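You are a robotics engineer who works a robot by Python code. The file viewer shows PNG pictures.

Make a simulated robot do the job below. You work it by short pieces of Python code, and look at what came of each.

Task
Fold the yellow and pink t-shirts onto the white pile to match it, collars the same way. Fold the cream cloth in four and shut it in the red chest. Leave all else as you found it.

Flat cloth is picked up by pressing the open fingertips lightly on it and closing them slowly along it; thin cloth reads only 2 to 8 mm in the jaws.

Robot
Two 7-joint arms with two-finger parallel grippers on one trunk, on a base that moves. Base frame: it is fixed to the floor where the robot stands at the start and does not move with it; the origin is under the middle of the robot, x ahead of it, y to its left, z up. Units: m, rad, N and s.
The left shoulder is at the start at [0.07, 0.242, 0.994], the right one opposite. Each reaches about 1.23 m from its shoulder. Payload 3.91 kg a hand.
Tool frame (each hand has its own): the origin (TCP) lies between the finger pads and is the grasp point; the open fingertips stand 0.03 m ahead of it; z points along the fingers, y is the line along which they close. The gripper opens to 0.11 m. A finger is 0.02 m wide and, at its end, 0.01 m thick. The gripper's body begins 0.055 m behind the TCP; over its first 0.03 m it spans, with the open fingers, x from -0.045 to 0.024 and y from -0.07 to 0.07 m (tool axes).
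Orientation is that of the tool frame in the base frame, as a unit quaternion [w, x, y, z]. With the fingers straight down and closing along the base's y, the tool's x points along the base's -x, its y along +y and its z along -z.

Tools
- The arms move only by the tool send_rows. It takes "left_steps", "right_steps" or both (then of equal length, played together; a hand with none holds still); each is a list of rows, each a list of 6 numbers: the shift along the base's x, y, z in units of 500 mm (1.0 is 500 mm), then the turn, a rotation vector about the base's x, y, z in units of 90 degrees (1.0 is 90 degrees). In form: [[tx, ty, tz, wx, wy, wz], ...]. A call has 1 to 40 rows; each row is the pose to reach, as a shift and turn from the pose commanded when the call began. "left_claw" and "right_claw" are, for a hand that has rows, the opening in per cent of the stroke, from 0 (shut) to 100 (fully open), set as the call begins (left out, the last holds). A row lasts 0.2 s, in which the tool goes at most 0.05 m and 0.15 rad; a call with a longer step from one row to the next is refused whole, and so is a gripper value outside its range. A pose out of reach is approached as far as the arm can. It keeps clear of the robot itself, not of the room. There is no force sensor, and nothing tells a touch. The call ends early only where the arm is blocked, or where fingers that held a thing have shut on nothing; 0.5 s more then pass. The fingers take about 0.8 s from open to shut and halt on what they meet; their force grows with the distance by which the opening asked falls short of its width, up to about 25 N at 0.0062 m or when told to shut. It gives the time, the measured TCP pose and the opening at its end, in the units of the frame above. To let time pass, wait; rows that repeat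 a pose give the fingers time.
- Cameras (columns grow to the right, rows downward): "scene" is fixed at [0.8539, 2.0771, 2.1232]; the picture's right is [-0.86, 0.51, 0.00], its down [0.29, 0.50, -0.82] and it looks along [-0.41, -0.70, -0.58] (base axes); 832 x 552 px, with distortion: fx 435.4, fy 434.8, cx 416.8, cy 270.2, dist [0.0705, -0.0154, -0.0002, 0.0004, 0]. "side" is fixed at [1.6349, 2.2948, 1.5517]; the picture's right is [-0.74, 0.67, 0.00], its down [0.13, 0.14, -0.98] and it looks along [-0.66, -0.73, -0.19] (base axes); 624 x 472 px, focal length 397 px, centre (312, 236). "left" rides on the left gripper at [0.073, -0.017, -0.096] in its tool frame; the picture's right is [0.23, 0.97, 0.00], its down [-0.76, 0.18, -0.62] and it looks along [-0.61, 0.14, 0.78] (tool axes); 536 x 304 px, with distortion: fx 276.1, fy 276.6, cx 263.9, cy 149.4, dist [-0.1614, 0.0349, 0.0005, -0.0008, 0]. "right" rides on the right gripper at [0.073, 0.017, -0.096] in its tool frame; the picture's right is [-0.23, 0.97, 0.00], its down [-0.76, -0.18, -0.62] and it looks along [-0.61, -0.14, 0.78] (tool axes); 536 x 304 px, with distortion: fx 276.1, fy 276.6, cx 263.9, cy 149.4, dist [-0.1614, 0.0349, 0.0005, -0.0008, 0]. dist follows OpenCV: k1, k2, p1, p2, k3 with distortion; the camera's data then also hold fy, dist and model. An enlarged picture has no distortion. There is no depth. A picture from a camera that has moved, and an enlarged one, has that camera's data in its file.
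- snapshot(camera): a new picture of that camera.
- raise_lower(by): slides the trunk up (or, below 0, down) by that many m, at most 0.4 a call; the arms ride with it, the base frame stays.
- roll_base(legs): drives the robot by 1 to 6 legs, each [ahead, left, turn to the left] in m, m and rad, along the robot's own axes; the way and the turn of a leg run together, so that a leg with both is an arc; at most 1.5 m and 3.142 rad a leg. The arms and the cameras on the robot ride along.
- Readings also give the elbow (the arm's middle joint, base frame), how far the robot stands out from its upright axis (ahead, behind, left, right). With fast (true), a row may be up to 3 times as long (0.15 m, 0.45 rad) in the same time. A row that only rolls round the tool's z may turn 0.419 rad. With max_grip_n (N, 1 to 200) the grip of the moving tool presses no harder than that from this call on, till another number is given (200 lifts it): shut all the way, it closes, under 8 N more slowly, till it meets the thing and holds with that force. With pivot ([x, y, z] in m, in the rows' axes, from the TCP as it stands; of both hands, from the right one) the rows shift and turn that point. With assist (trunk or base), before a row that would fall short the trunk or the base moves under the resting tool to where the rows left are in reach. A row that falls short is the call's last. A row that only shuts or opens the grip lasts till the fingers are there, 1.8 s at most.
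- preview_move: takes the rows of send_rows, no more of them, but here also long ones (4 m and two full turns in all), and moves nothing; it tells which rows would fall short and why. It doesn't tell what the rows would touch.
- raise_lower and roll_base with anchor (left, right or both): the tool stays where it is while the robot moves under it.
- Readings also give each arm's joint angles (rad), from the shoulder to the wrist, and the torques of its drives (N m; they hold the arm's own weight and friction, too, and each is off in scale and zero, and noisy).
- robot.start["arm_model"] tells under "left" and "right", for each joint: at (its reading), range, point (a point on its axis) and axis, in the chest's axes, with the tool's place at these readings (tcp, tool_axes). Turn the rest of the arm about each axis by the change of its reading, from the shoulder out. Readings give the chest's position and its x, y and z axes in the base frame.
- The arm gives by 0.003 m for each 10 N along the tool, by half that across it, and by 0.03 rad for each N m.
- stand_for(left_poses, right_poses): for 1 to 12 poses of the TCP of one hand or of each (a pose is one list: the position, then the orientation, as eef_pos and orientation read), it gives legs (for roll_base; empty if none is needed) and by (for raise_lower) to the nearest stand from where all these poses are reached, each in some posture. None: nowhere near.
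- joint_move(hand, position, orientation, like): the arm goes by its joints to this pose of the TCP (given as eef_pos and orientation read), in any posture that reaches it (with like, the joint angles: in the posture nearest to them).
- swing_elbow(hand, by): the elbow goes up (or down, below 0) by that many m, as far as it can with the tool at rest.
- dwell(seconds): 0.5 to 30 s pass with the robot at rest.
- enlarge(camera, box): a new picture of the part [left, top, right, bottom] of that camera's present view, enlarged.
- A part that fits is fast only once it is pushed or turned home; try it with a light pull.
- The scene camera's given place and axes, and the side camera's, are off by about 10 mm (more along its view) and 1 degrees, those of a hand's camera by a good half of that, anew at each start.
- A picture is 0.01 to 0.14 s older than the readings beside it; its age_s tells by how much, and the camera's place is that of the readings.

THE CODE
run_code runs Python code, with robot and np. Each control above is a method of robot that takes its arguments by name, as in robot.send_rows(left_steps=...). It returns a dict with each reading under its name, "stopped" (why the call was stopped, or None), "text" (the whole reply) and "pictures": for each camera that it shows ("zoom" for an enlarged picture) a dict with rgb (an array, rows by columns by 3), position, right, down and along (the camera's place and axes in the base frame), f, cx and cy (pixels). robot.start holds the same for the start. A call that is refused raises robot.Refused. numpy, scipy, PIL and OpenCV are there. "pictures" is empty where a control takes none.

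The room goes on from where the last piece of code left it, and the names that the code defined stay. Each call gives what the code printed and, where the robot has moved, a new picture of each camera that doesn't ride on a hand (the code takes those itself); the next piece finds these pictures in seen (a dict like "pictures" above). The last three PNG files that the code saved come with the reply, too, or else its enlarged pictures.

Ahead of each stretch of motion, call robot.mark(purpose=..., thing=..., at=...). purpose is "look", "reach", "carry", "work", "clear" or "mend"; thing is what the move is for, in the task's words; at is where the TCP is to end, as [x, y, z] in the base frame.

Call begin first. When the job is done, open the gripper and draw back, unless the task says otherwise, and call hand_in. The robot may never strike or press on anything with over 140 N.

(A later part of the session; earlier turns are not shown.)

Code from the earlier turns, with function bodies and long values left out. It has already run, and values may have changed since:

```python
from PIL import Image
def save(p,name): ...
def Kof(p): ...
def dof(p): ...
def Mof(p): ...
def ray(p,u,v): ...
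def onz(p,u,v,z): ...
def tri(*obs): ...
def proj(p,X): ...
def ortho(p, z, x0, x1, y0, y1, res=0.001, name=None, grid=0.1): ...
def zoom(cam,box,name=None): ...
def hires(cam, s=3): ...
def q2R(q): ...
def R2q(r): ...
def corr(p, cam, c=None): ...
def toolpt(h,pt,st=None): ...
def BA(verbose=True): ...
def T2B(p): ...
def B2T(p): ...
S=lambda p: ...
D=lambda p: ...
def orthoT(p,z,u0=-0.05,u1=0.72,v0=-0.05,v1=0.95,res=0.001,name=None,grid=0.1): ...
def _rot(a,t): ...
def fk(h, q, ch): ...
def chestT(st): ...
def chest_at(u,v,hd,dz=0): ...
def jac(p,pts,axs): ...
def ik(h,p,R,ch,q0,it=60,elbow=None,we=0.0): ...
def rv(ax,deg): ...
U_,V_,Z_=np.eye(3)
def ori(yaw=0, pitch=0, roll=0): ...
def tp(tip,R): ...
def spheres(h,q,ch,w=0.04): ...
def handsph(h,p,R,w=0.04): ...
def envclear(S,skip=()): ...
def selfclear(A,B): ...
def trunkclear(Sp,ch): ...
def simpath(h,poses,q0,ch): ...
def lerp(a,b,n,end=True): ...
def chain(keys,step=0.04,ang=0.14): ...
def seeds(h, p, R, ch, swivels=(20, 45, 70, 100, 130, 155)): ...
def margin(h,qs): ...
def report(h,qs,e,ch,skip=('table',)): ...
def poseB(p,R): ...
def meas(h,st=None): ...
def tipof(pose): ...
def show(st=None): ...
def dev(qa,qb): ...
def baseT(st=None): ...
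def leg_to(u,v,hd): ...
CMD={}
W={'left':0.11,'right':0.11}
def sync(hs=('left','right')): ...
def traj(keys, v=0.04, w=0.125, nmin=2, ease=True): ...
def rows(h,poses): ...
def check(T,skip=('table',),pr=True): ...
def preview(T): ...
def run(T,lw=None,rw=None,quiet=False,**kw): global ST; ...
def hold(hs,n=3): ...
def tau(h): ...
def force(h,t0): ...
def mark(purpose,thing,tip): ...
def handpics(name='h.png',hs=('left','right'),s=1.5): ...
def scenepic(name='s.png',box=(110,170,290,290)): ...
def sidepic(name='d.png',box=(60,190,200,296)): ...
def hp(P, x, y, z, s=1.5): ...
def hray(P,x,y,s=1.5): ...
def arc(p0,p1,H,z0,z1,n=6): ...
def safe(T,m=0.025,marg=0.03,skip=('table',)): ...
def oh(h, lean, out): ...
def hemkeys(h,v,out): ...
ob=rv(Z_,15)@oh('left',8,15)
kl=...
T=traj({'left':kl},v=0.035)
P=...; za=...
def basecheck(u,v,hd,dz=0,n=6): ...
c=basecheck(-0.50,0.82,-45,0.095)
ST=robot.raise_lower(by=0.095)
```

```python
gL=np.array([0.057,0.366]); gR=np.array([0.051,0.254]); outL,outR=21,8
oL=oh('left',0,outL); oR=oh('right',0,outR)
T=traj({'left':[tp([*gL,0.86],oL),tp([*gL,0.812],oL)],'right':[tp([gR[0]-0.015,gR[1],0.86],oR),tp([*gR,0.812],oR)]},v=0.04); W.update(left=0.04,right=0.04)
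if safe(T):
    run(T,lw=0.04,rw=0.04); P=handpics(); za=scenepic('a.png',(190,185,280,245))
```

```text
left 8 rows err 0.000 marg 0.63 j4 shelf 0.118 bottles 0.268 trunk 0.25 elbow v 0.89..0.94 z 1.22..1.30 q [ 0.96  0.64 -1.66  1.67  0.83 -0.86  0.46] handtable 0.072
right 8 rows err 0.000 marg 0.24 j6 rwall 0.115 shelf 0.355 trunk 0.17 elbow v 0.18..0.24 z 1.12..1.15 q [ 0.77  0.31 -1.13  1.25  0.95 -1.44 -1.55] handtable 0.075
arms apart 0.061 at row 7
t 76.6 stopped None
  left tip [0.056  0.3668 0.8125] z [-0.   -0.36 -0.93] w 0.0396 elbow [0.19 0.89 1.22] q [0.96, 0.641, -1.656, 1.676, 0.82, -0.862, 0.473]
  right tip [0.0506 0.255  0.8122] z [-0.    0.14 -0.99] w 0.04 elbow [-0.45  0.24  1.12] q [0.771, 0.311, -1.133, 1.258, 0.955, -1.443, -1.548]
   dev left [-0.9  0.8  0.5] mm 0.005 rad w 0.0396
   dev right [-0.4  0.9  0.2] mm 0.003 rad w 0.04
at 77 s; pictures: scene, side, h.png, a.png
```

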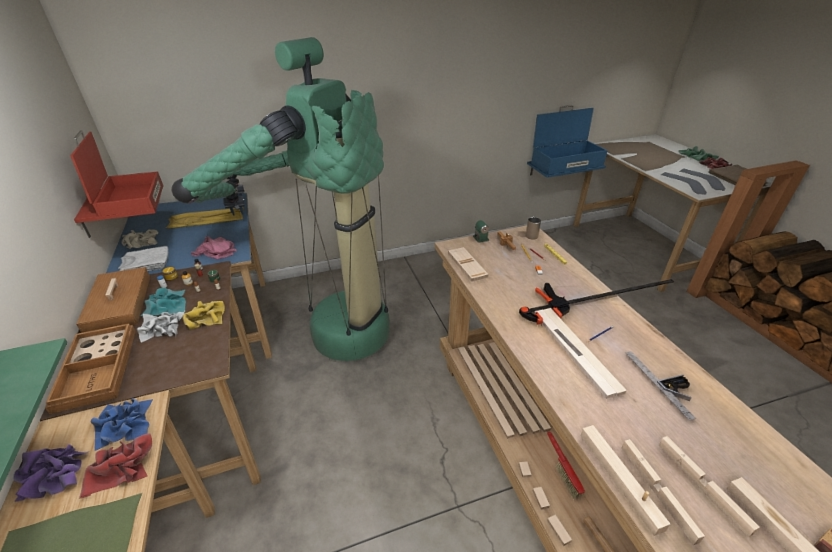

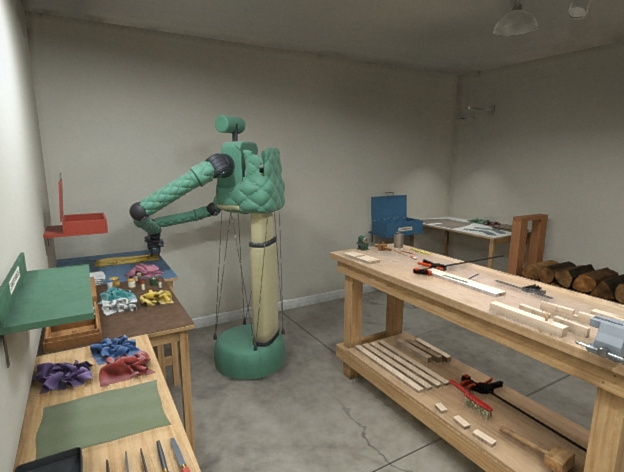

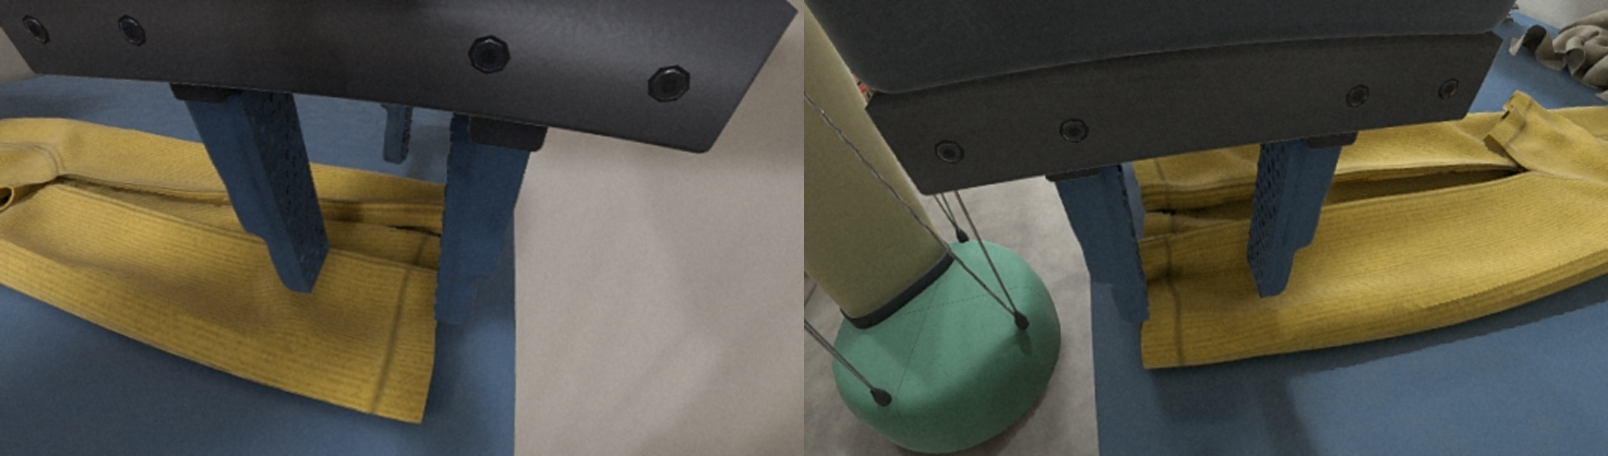

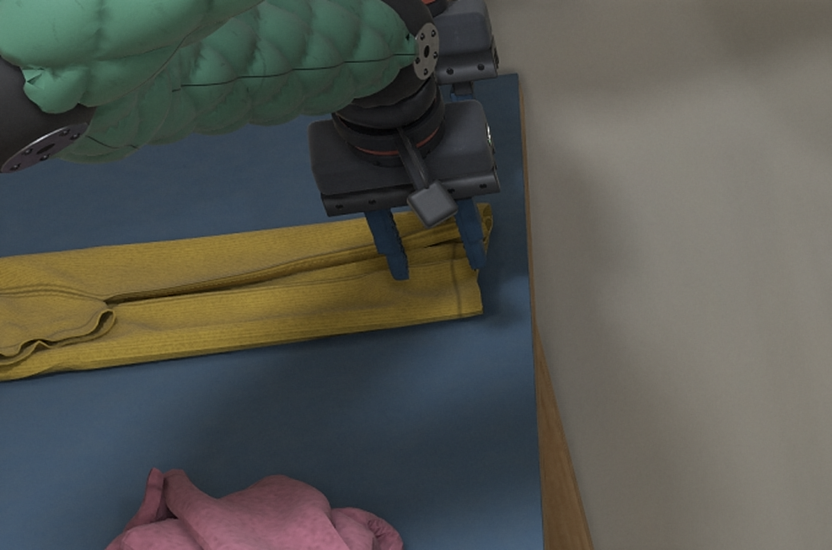

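```python
a=hp(P,421,422,0.785); b=hp(P,1143,367,0.786); print(a,b,hp(P,514,400,0.78),hp(P,1095,400,0.78))
gL[0]=a[0]+0.003+0.027; gR[0]=b[0]+0.001+0.027; print(gL,gR)
T0={h:tau(h) for h in CMD}
T=traj({'left':[tp([*gL,0.7855],oL)],'right':[tp([*gR,0.784],oR)]},v=0.009,nmin=4); run(T,quiet=True)
print([force(h,T0[h]) for h in CMD])
mark('work','yellow t-shirt',[*gL,0.787])
run(hold(CMD,5),lw=0,rw=0,max_grip_n=22)
P=handpics(); za=scenepic('a.png',(160,185,280,265)); orthoT(za,0.785,-0.05,0.55,0,0.5,name='o.png')
```

```text
[0.0324 0.3952 0.785 ] [0.023  0.2414 0.786 ] [0.0032 0.3756 0.78  ] [0.0017 0.2344 0.78  ]
[0.0624 0.366 ] [0.051 0.254]
   dev left [-1.2  0.3  2.2] mm 0.004 rad w 0.0396
   dev right [-0.3  0.1  1. ] mm 0.003 rad w 0.0398
[array([-0.1233,  0.6457,  6.5062]), array([-1.2571, -0.9198,  3.473 ])]
t 80.5 stopped None
  left tip [0.0616 0.366  0.7879] z [ 0.   -0.36 -0.93] w 0.0043 elbow [0.18 0.89 1.21] q [0.937, 0.623, -1.656, 1.621, 0.819, -0.834, 0.45]
  right tip [0.0508 0.2546 0.7851] z [-0.    0.14 -0.99] w 0.004 elbow [-0.45  0.25  1.12] q [0.757, 0.293, -1.138, 1.203, 0.942, -1.403, -1.574]
   dev left [-0.8 -0.   2.4] mm 0.005 rad w 0.0043
   dev right [-0.2  0.5  1.1] mm 0.003 rad w 0.004
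at 81 s; pictures: scene, side, h.png, a.png, o.png
```

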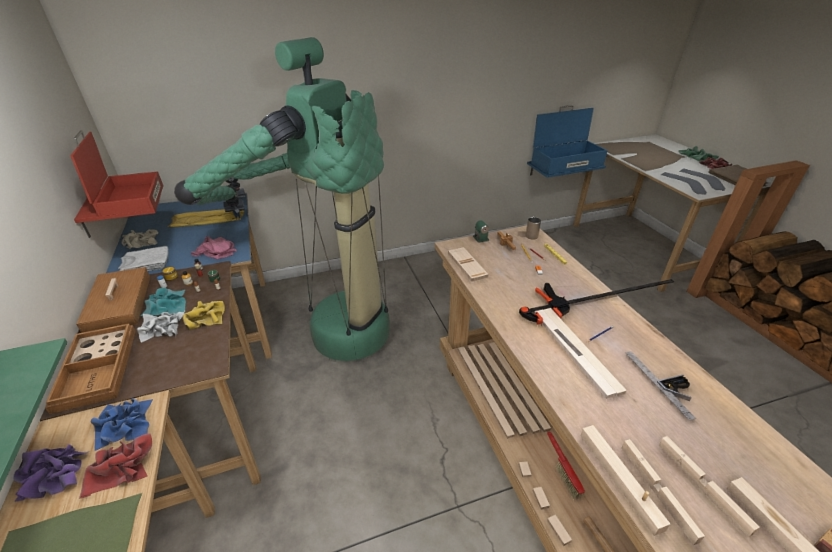

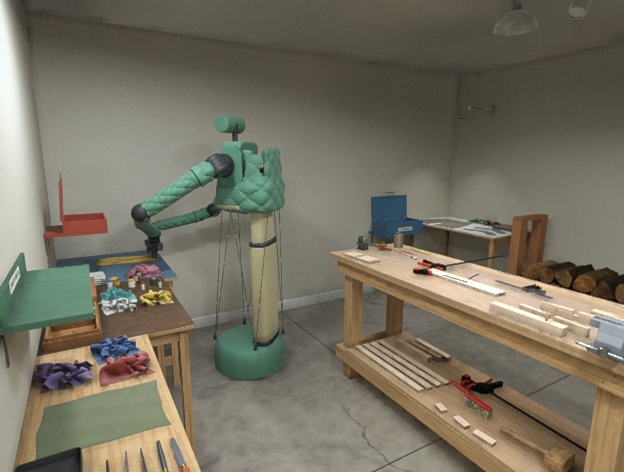

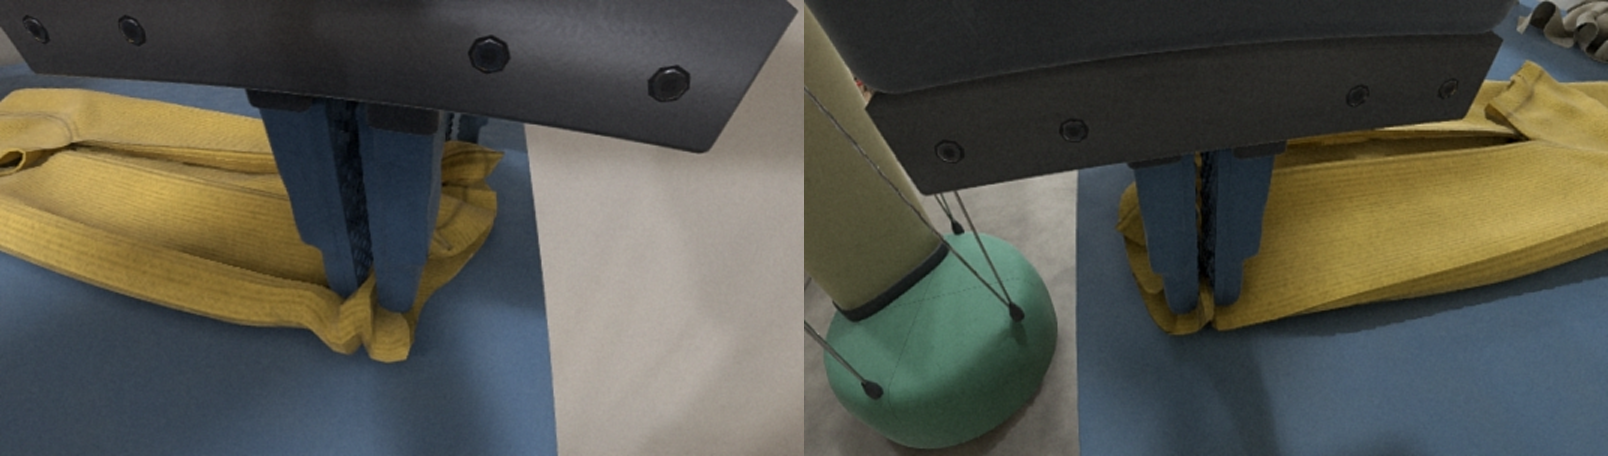

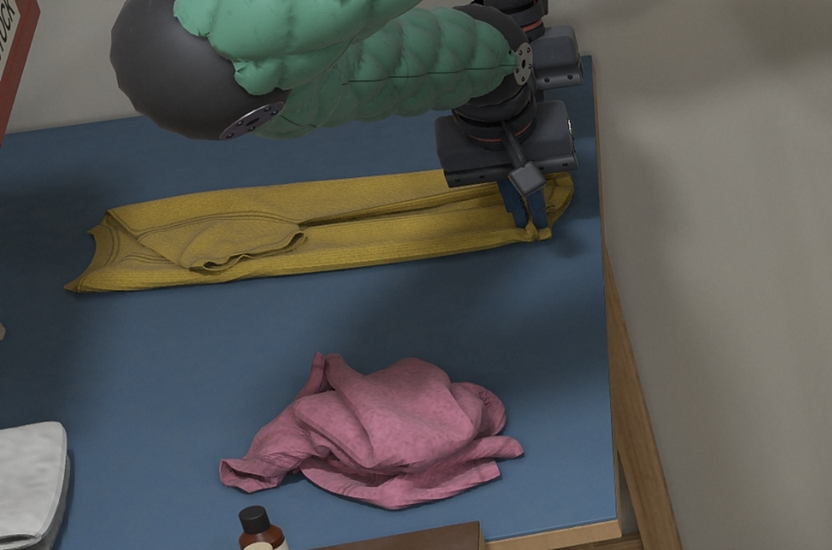

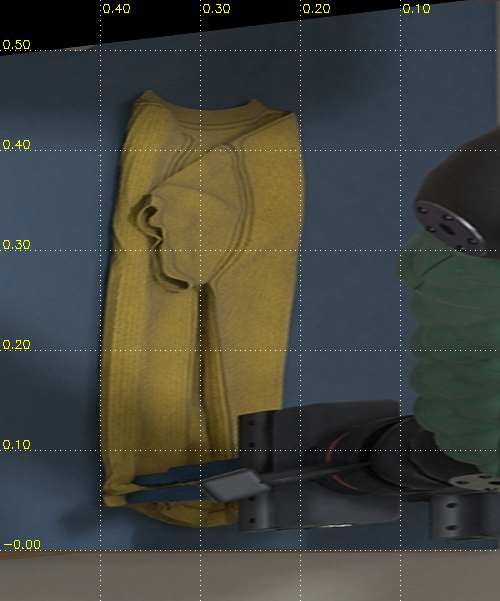

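```python
def hk(pts):
    return {'left':[tp([u+0.004,gL[1],z],oh('left',l,outL)) for u,z,l in pts],'right':[tp([u-0.004,gR[1],z],oh('right',l,outR)) for u,z,l in pts]}
T=traj(hk([(0.03,0.80,12),(-0.03,0.812,28),(-0.11,0.84,40),(-0.16,0.915,40),(-0.11,0.96,32)]),v=0.026,w=0.12); W.update(left=0.005,right=0.005)
if safe(T):
    mark('work','yellow t-shirt',[0.12,0.31,0.815]); run(T)
    P=handpics(); za=scenepic('a.png',(180,165,300,245)); zb=sidepic('b.png',(100,195,200,285))
```

```text
left 16 rows err 0.000 marg 0.22 j6 shelf 0.122 bottles 0.226 trunk 0.18 elbow v 0.75..0.88 z 1.14..1.21 q [ 0.94  0.43 -1.67  2.04  0.25 -1.69  0.74] handtable 0.049
right 16 rows err 0.000 marg 0.51 j4 rwall 0.122 shelf 0.374 trunk 0.17 elbow v 0.18..0.24 z 1.09..1.16 q [ 0.5   0.81 -0.92  1.98  0.95 -1.04 -1.49] handtable 0.052
arms apart 0.063 at row 11
t 84.9 stopped None
  left tip [-0.106   0.3676  0.9598] z [ 0.5  -0.36 -0.79] w 0.0041 elbow [0.14 0.79 1.19] q [0.946, 0.436, -1.686, 2.051, 0.241, -1.679, 0.752]
  right tip [-0.1138  0.2549  0.9599] z [ 0.52  0.14 -0.84] w 0.004 elbow [-0.73  0.19  1.15] q [0.503, 0.801, -0.929, 1.983, 0.934, -1.044, -1.485]
   dev left [-0.   1.7 -0.3] mm 0.005 rad w 0.0041
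   dev right [ 0.2  0.9 -0.1] mm 0.003 rad w 0.004
at 85 s; pictures: scene, side, h.png, a.png, b.png
```

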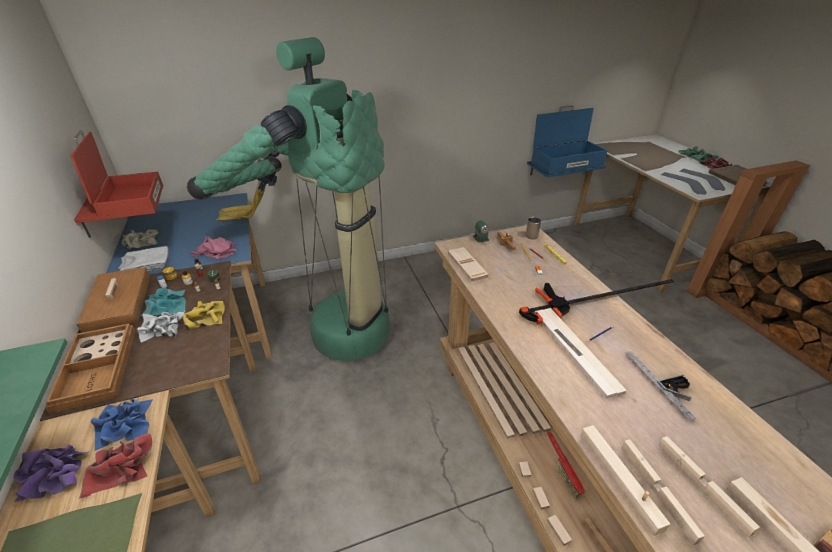

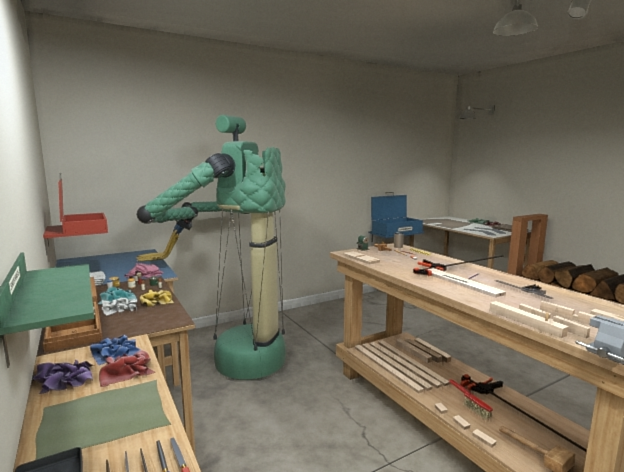

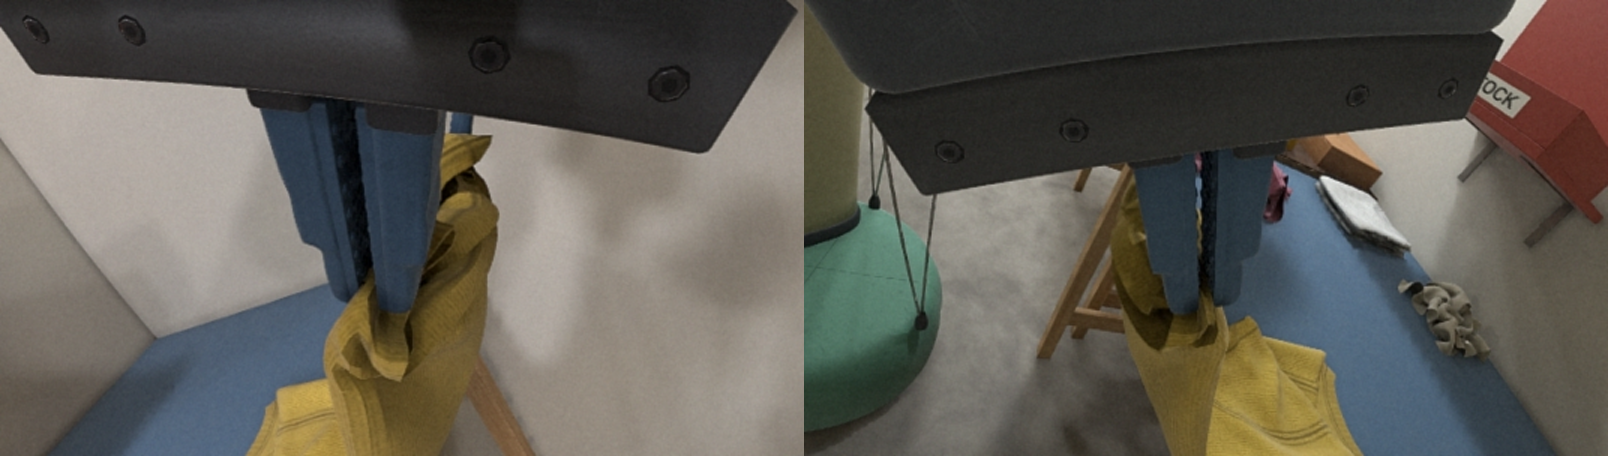

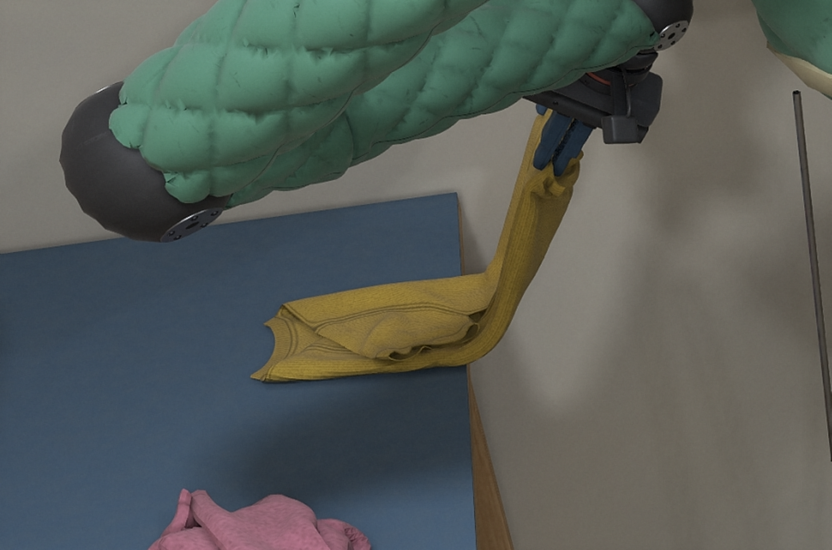

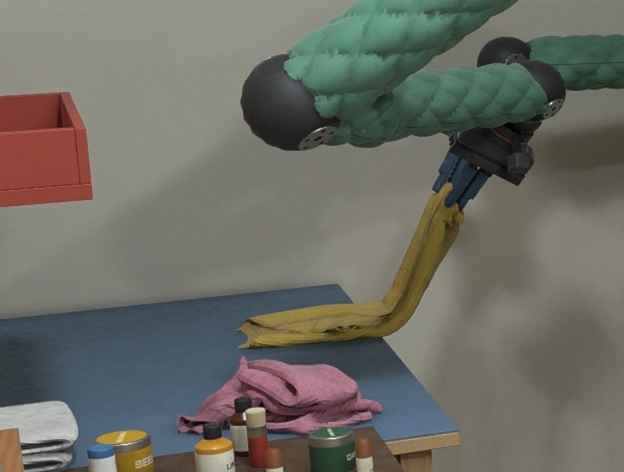

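```python
for a,b in [((250,376),(237,347)),((263,322),(236,329)),((494,350),(400,329)),((281,304),(245,319))]:
    X,e=tri((za,*a),(zb,*b)); print(B2T(X),np.round(e,4),B2T(onz(za,*a,0.785)))
orthoT(za,0.787,-0.15,0.3,0.1,0.5,0.0006,name='o.png',grid=0.05)
```

```text
[0.1909 0.344  0.7817] [0. 0.] [0.19   0.3505 0.785 ]
[0.1811 0.2413 0.7842] [0.001 0.001] [0.1817 0.2414 0.785 ]
[-0.0249  0.3732  0.787 ] [0.0007 0.0007] [-0.0252  0.3703  0.785 ]
[0.1649 0.2211 0.7917] [0.0005 0.0005] [0.1664 0.2077 0.785 ]
at 85 s; pictures: o.png
```

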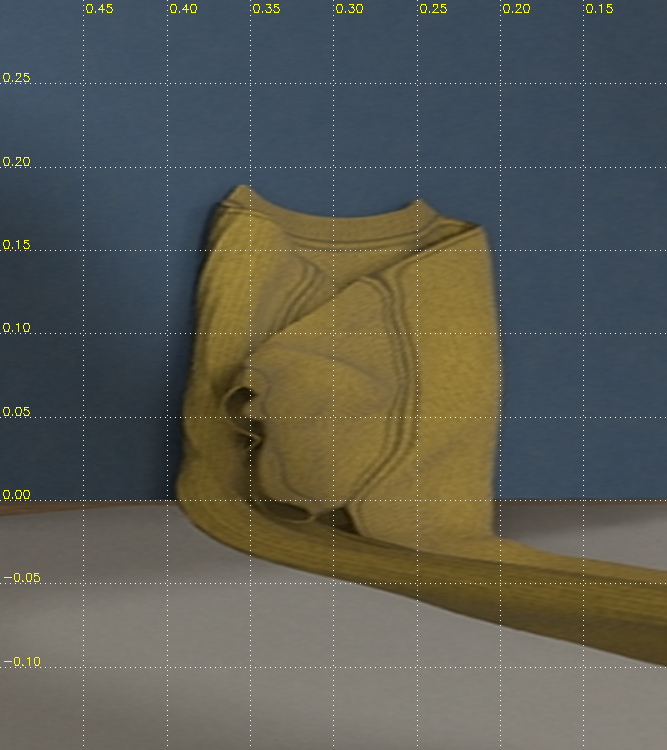

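```python
def hk(pts):
    return {'left':[tp([u+0.004,gL[1]+dv,z],oh('left',l,outL)) for u,z,l,dv in pts],'right':[tp([u-0.004,gR[1]+dv,z],oh('right',l,outR)) for u,z,l,dv in pts]}
T=traj(hk([(-0.04,0.968,20,-0.002),(0.03,0.957,8,-0.005),(0.085,0.915,-5,-0.008),(0.12,0.862,-18,-0.011),(0.132,0.818,-26,-0.012)]),v=0.026,w=0.12)
if safe(T):
    run(T)
    P=handpics(); za=scenepic('a.png',(180,165,300,245)); zb=sidepic('b.png',(100,215,200,291))
```

```text
left 16 rows err 0.000 marg 0.36 j6 shelf 0.112 bottles 0.239 trunk 0.22 elbow v 0.80..0.92 z 1.19..1.24 q [ 0.85  0.63 -1.36  1.35  1.6  -0.93 -0.23] handtable 0.069
right 16 rows err 0.000 marg 0.25 j2 rwall 0.111 shelf 0.253 trunk 0.14 elbow v 0.17..0.35 z 1.15..1.22 q [ 1.02 -0.15 -1.26  0.37  1.03 -1.67 -1.79] handtable 0.071
arms apart 0.062 at row 0
t 90.3 stopped None
  left tip [0.1355 0.3557 0.8182] z [-0.41 -0.36 -0.84] w 0.004 elbow [0.17 0.91 1.19] q [0.846, 0.635, -1.353, 1.372, 1.581, -0.922, -0.213]
  right tip [0.131  0.2431 0.8162] z [-0.44  0.14 -0.89] w 0.0038 elbow [-0.22  0.36  1.21] q [1.0, -0.145, -1.164, 0.391, 0.935, -1.691, -1.785]
   dev left [-0.6  1.6  0.2] mm 0.004 rad w 0.004
   dev right [ 3.2  1.1 -1.9] mm 0.006 rad w 0.0038
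at 90 s; pictures: scene, side, h.png, a.png, b.png
```

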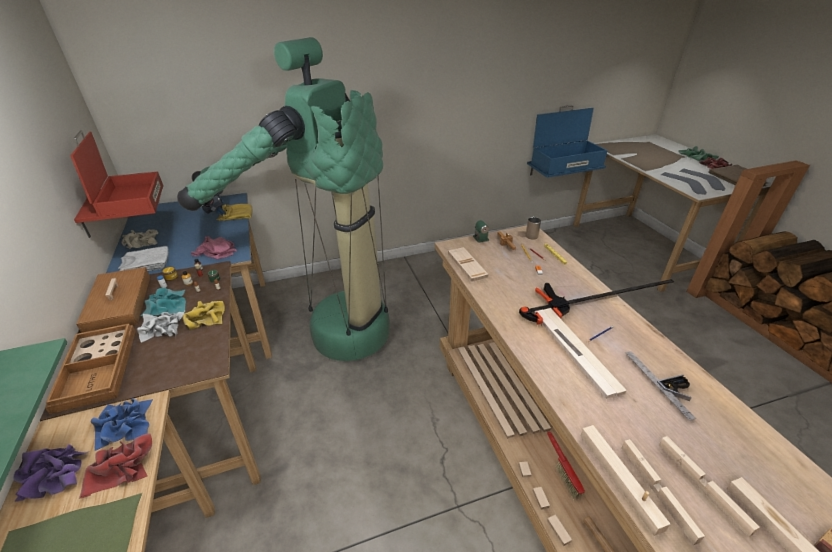

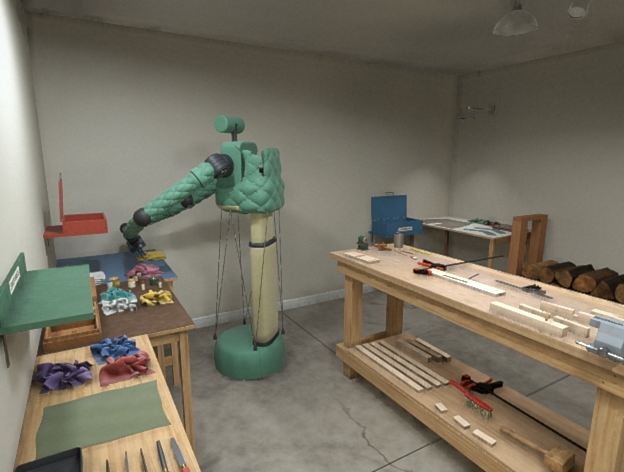

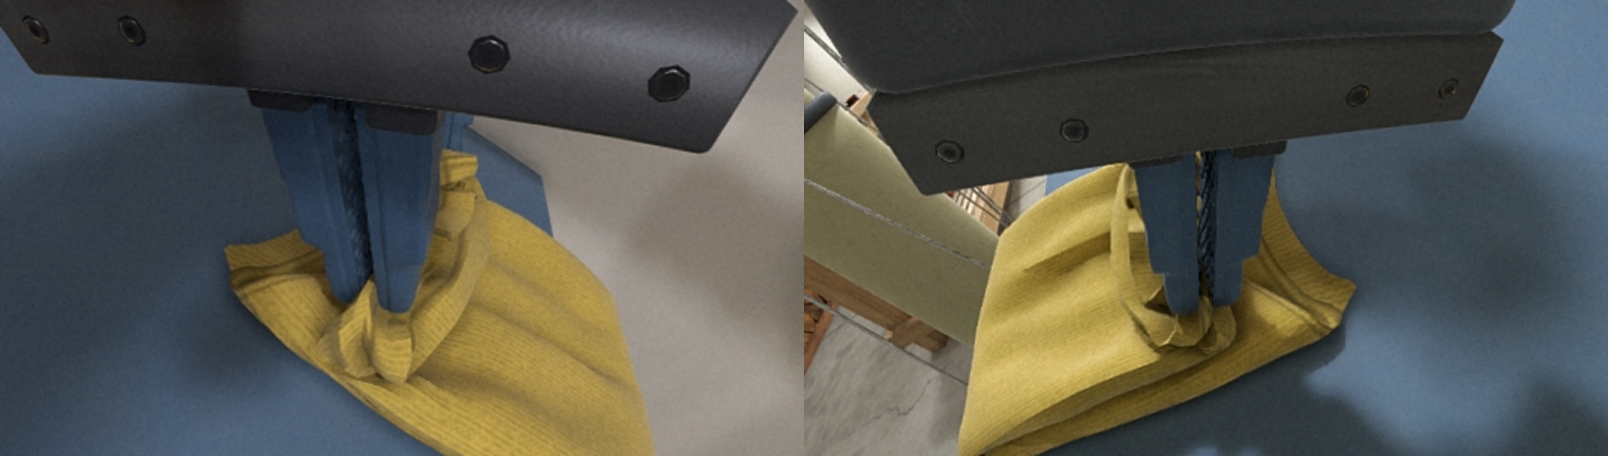

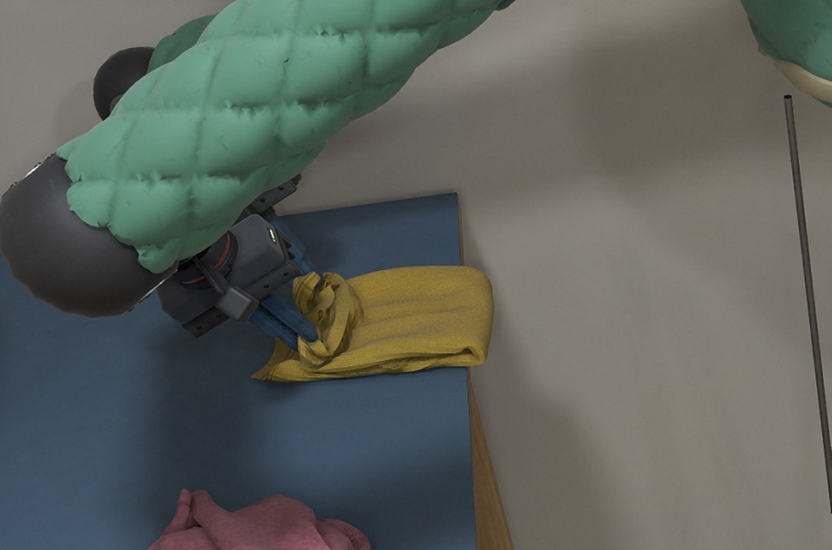

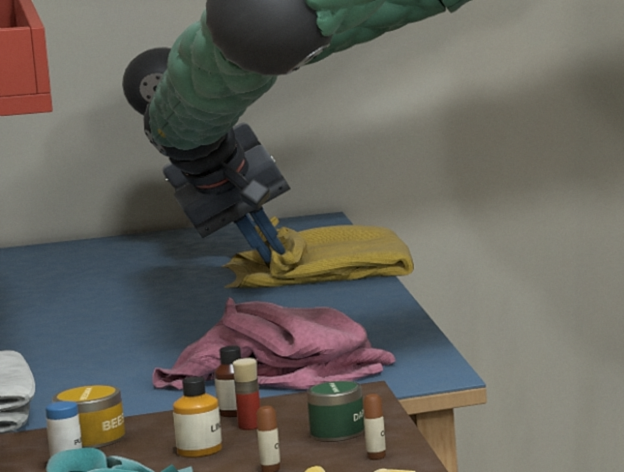

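```python
zc1=scenepic('a.png',(205,190,265,230)); zc2=sidepic('b.png',(125,240,177,279))
for a,b in [((250,376),(228,285)),((487,358),(413,268))]:
    X,e=tri((za,*a),(zb,*b)); print(B2T(X),np.round(e,4))
orthoT(zc1,0.795,-0.1,0.25,0.1,0.5,0.0006,name='o.png',grid=0.05)
```

```text
[0.1878 0.3583 0.7877] [0.0014 0.0014]
[-0.0184  0.3896  0.7882] [0.0008 0.0008]
at 90 s; pictures: a.png, b.png, o.png
```

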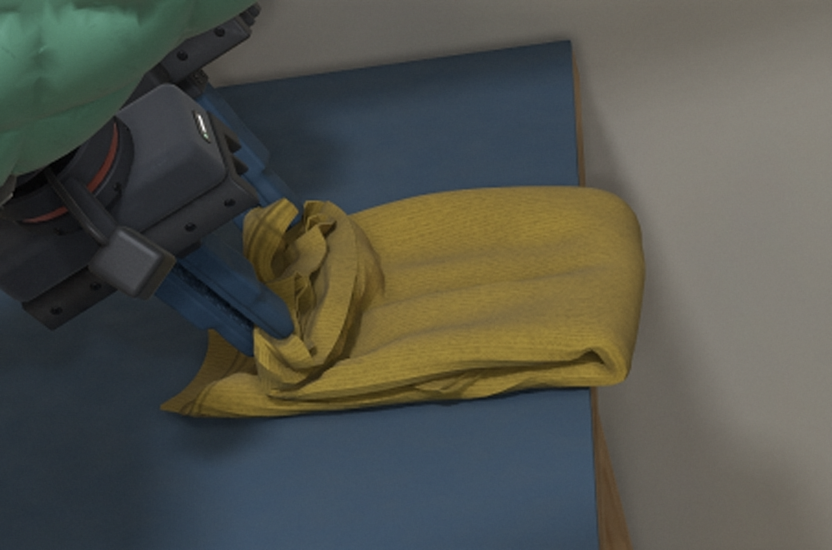

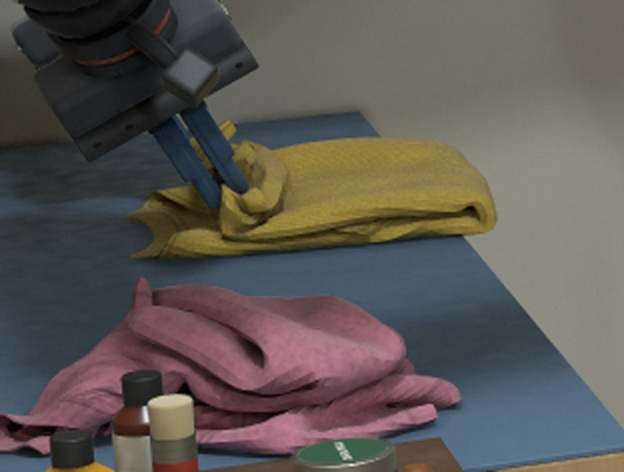

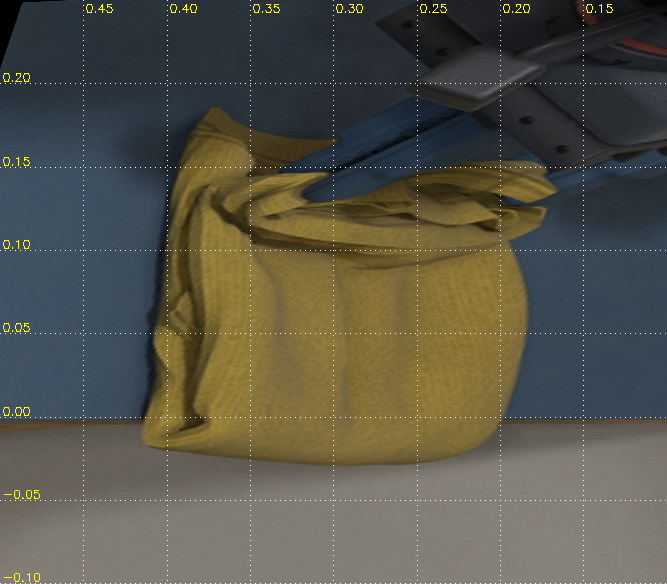

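```python
T=traj(hk([(0.128,0.823,-18,-0.012),(0.118,0.825,0,-0.010),(0.122,0.821,14,-0.008),(0.16,0.818,18,-0.008),(0.198,0.814,18,-0.008),(0.205,0.86,15,-0.008)]),v=0.022,w=0.12); W.update(left=0.05,right=0.05)
if safe(T):
    mark('clear','yellow t-shirt',[0.205,0.31,0.86]); run(T,lw=0.05,rw=0.05)
    P=handpics(); zc1=scenepic('a.png',(205,190,265,230)); zc2=sidepic('b.png',(125,240,177,279))
```

```text
left 14 rows err 0.000 marg 0.87 j4 shelf 0.111 bottles 0.239 trunk 0.24 elbow v 0.89..0.90 z 1.19..1.24 q [ 0.98  0.69 -1.54  1.59  0.7  -0.95  0.32] handtable 0.062
right 14 rows err 0.000 marg 0.31 j6 rwall 0.144 shelf 0.258 trunk 0.14 elbow v 0.26..0.33 z 1.11..1.19 q [ 0.84  0.13 -1.01  1.03  0.91 -1.25 -1.69] handtable 0.065
arms apart 0.063 at row 8
t 94.2 stopped None
  left tip [0.2088 0.3597 0.8604] z [ 0.24 -0.36 -0.9 ] w 0.0499 elbow [0.2  0.91 1.24] q [0.963, 0.691, -1.518, 1.593, 0.693, -0.956, 0.302]
  right tip [0.2002 0.2473 0.8593] z [ 0.26  0.14 -0.96] w 0.0499 elbow [-0.36  0.28  1.14] q [0.831, 0.133, -1.009, 1.04, 0.897, -1.246, -1.686]
   dev left [-0.2  1.7  0.4] mm 0.004 rad w 0.0499
   dev right [-0.8  1.2 -0.7] mm 0.003 rad w 0.0499
at 94 s; pictures: scene, side, h.png, a.png, b.png
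```

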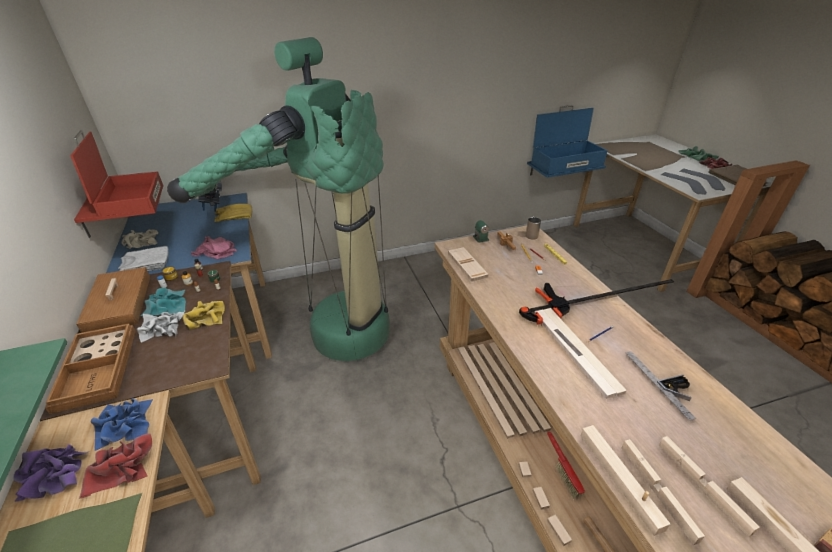

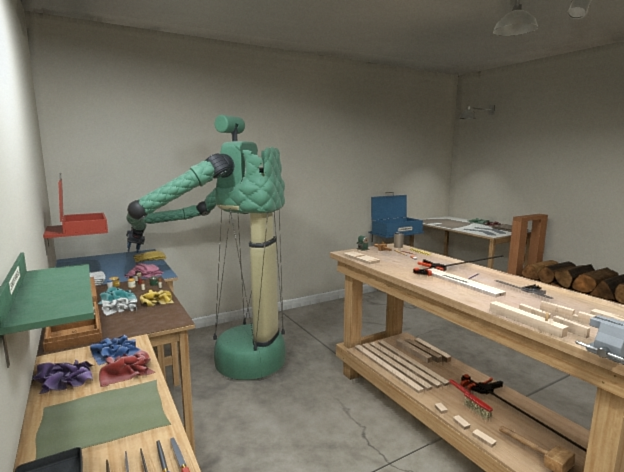

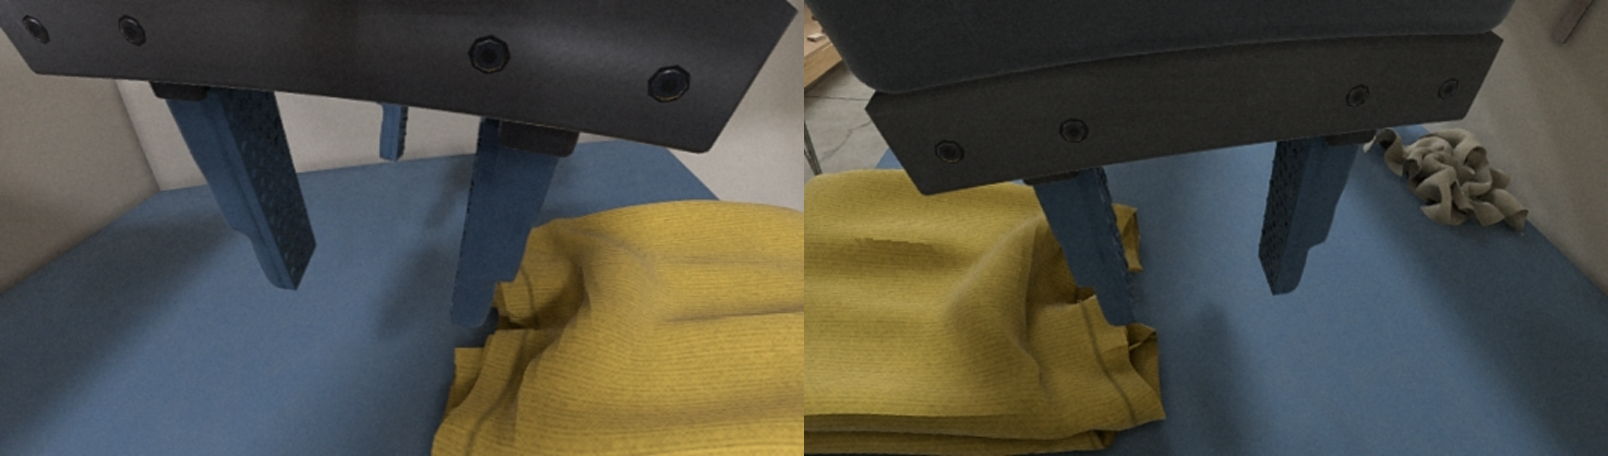

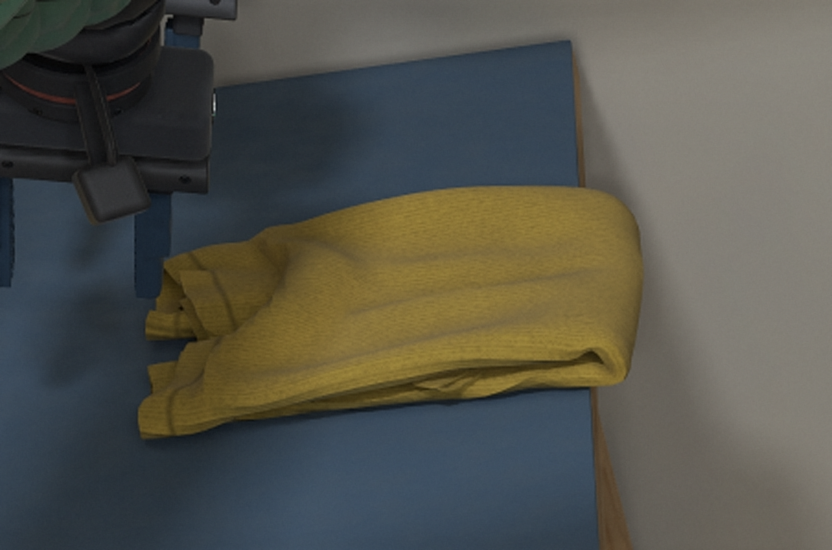

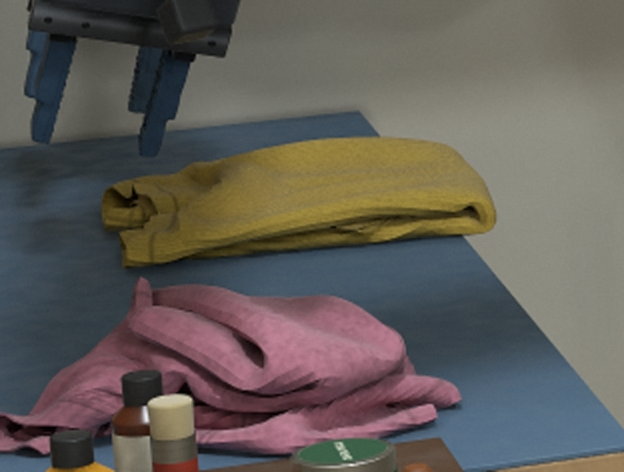

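```python
for a,b in [((141,438),(124,266)),((146,338),(105,228)),((163,260),(114,187)),((625,380),(494,231)),((420,250),(330,175))]:
    X,e=tri((zc1,*a),(zc2,*b)); print(B2T(X),np.round(e,4))
a=orthoT(P['left'],0.80,-0.05,0.25,0.15,0.45,0.0006,grid=0.05); b=orthoT(P['right'],0.80,-0.05,0.25,0.15,0.45,0.0006,grid=0.05); c=orthoT(zc1,0.80,-0.05,0.25,0.15,0.45,0.0006,grid=0.05)
Image.fromarray(np.hstack([a,b,c])).save('o.png')
```

```text
[0.1968 0.3766 0.7837] [0.0002 0.0002]
[0.1969 0.2792 0.7857] [0.0003 0.0003]
[0.1861 0.2325 0.8013] [0.0013 0.0013]
[-0.016   0.3888  0.7822] [0.0009 0.0009]
[0.0659 0.2789 0.807 ] [0.0047 0.0047]
at 94 s; pictures: o.png
```

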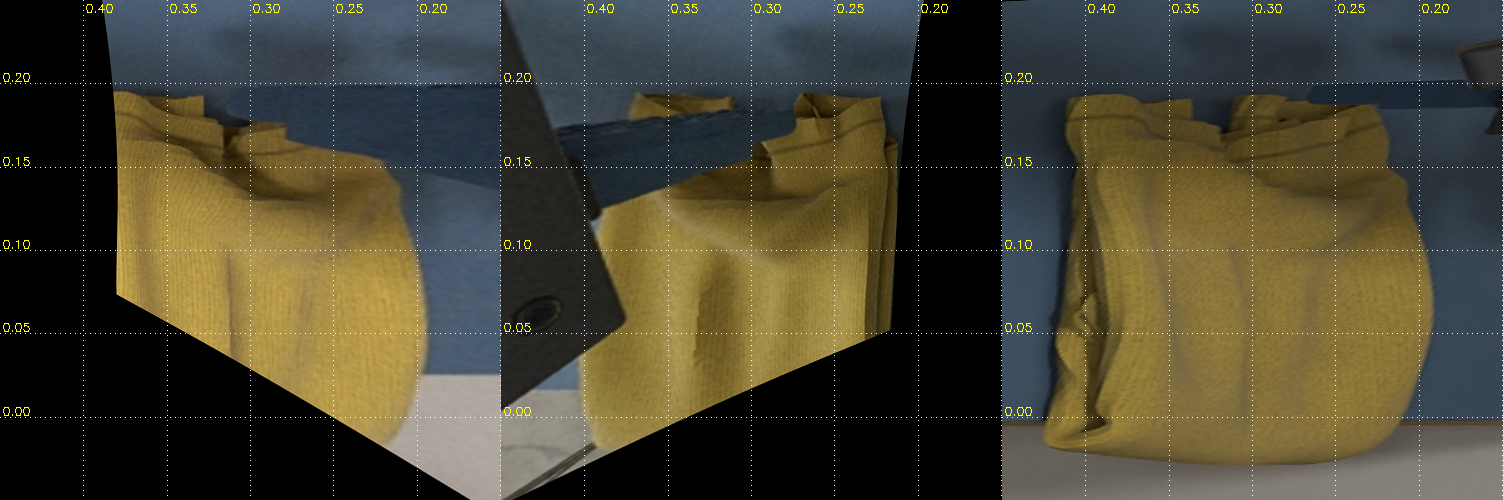

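```python
oP=ori(-15,8)
oP=ori(0,6)
kl=[tp([0.19,0.39,0.88],ori(-65,15)),tp([0.14,0.36,0.885],ori(-30,10)),tp([0.098,0.312,0.855],oP),tp([0.095,0.305,0.815],oP)]
kr=[tp([0.07,0.235,0.895],oh('right',35,8)),tp([-0.07,0.26,0.885],oh('right',60,4)),tp([-0.115,0.295,0.84],oh('right',78,0)),tp([-0.11,0.305,0.80],oh('right',85,0))]
T=traj({'left':kl,'right':kr},v=0.045,w=0.135); W.update(left=0.09,right=0.07)
if safe(T):
    mark('reach','yellow t-shirt',[0.095,0.305,0.79]); run(T,lw=0.09,rw=0.07)
    P=handpics(); zc1=scenepic('a.png',(205,175,295,235))
```

```text
left 16 rows err 0.000 marg 0.51 j6 shelf 0.114 bottles 0.211 trunk 0.19 elbow v 0.80..0.93 z 1.13..1.23 q [ 0.8   0.39 -1.26  1.39  0.77 -1.44  1.73] handtable 0.079
right 16 rows err 0.000 marg 0.58 j2 rwall 0.137 shelf 0.280 trunk 0.15 elbow v 0.24..0.30 z 1.07..1.13 q [ 0.22  0.7  -1.07  1.6   0.82  0.37 -1.8 ] handtable 0.114
arms apart 0.070 at row 0
t 98.5 stopped None
  left tip [0.0953 0.3056 0.8157] z [ 0.1   0.   -0.99] w 0.0898 elbow [0.11 0.8  1.14] q [0.808, 0.394, -1.267, 1.382, 0.784, -1.426, 1.726]
  right tip [-0.1093  0.3049  0.7996] z [ 1.   -0.   -0.09] w 0.0698 elbow [-0.77  0.29  1.06] q [0.211, 0.689, -1.063, 1.592, 0.798, 0.365, -1.787]
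   dev left [0.3 0.5 0.7] mm 0.005 rad w 0.0898
   dev right [ 0.7 -0.1 -0.4] mm 0.001 rad w 0.0698
at 98 s; pictures: scene, side, h.png, a.png
```

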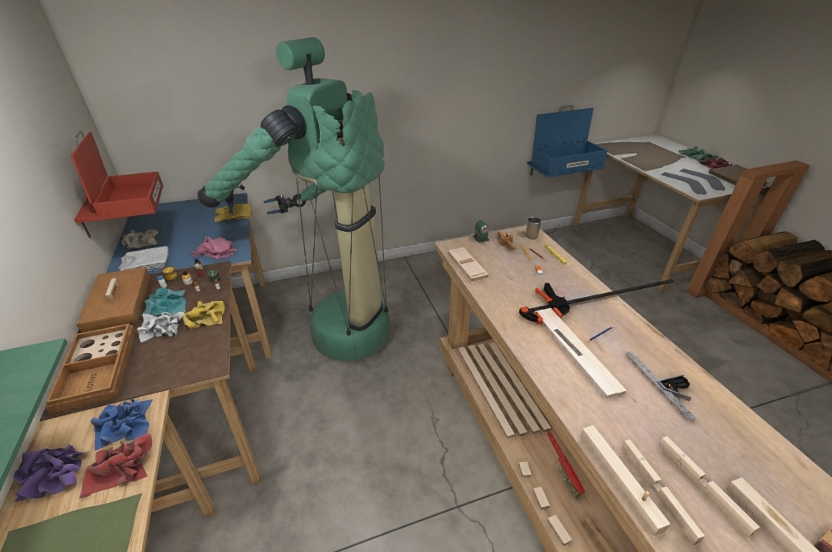

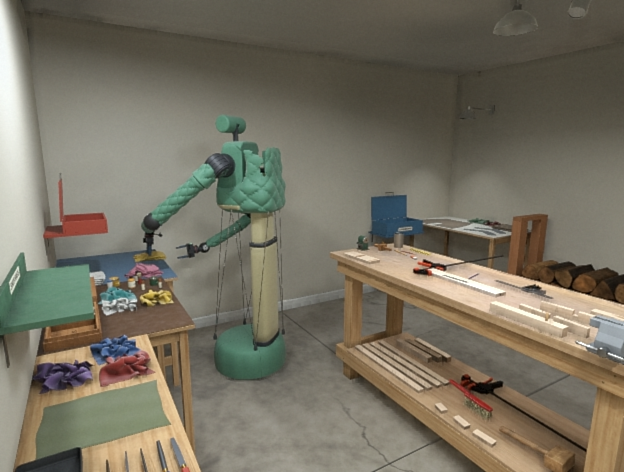

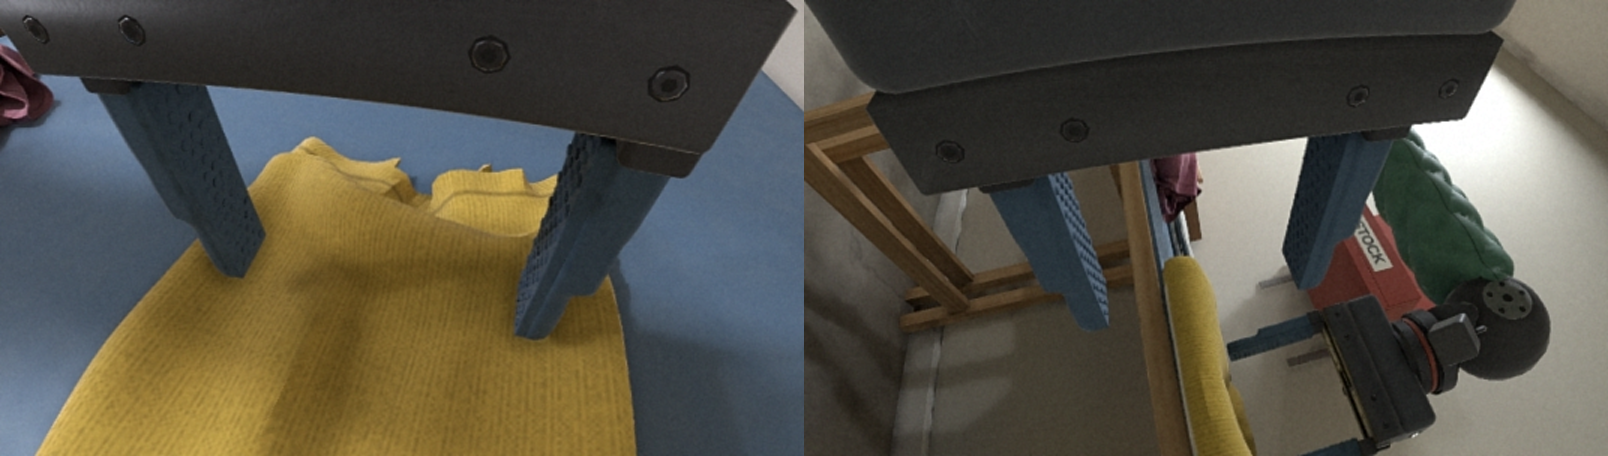

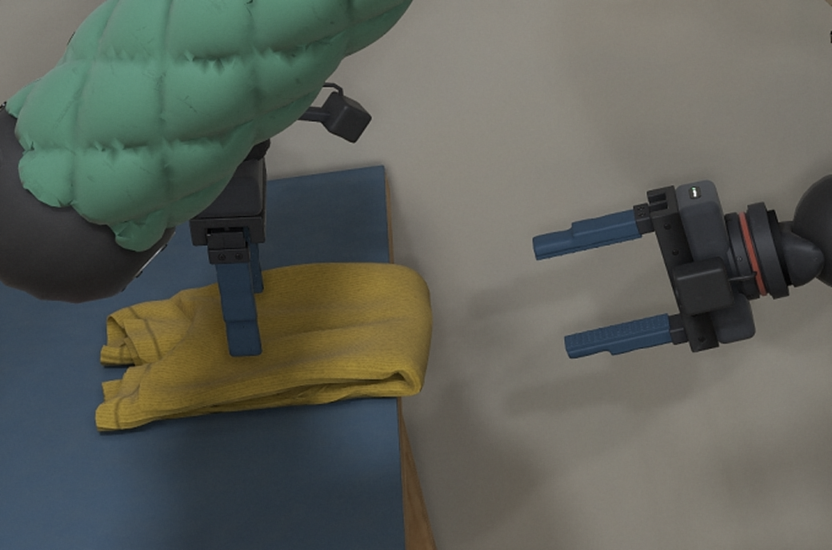

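```python
oC=oh('right',86,0)
kl=[tp([0.095,0.305,0.797],oP),tp([0.093,0.305,0.790],oP),tp([0.080,0.305,0.790],oP),tp([0.068,0.305,0.790],oP)]
kr=[tp([-0.085,0.305,0.797],oC),tp([-0.06,0.305,0.794],oC),tp([-0.03,0.305,0.791],oC),tp([-0.008,0.305,0.790],oC)]
T=traj({'left':kl,'right':kr},v=0.016)
t0=tau('left')
if safe(T):
    mark('work','yellow t-shirt',[0.068,0.305,0.79]); run(T); print(force('left',t0))
    P=handpics(); zc1=scenepic('a.png',(205,175,295,235)); zc2=sidepic('b.png',(130,230,200,283))
```

```text
left 9 rows err 0.000 marg 0.59 j6 shelf 0.184 bottles 0.207 trunk 0.18 elbow v 0.79..0.79 z 1.13..1.14 q [ 0.78  0.37 -1.29  1.37  0.76 -1.41  1.76] handtable 0.054
right 9 rows err 0.000 marg 0.93 j4 rwall 0.225 shelf 0.519 trunk 0.15 elbow v 0.29..0.30 z 1.04..1.06 q [ 0.33  0.54 -1.1   1.43  0.78  0.35 -1.75] handtable 0.055
arms apart 0.060 at row 8
t 101.5 stopped None
  left tip [0.0682 0.3057 0.7916] z [ 0.1  -0.   -0.99] w 0.0898 elbow [0.1  0.8  1.13] q [0.784, 0.372, -1.29, 1.375, 0.754, -1.405, 1.759]
  right tip [-0.0082  0.3059  0.7904] z [ 1.    0.   -0.07] w 0.0698 elbow [-0.68  0.3   1.04] q [0.328, 0.536, -1.105, 1.428, 0.777, 0.356, -1.749]
   dev left [0.2 0.8 1.6] mm 0.005 rad w 0.0898
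   dev right [-0.2  0.9  0.3] mm 0.006 rad w 0.0698
[ 2.7936 -0.5516  5.2357]
at 102 s; pictures: scene, side, h.png, a.png, b.png
```

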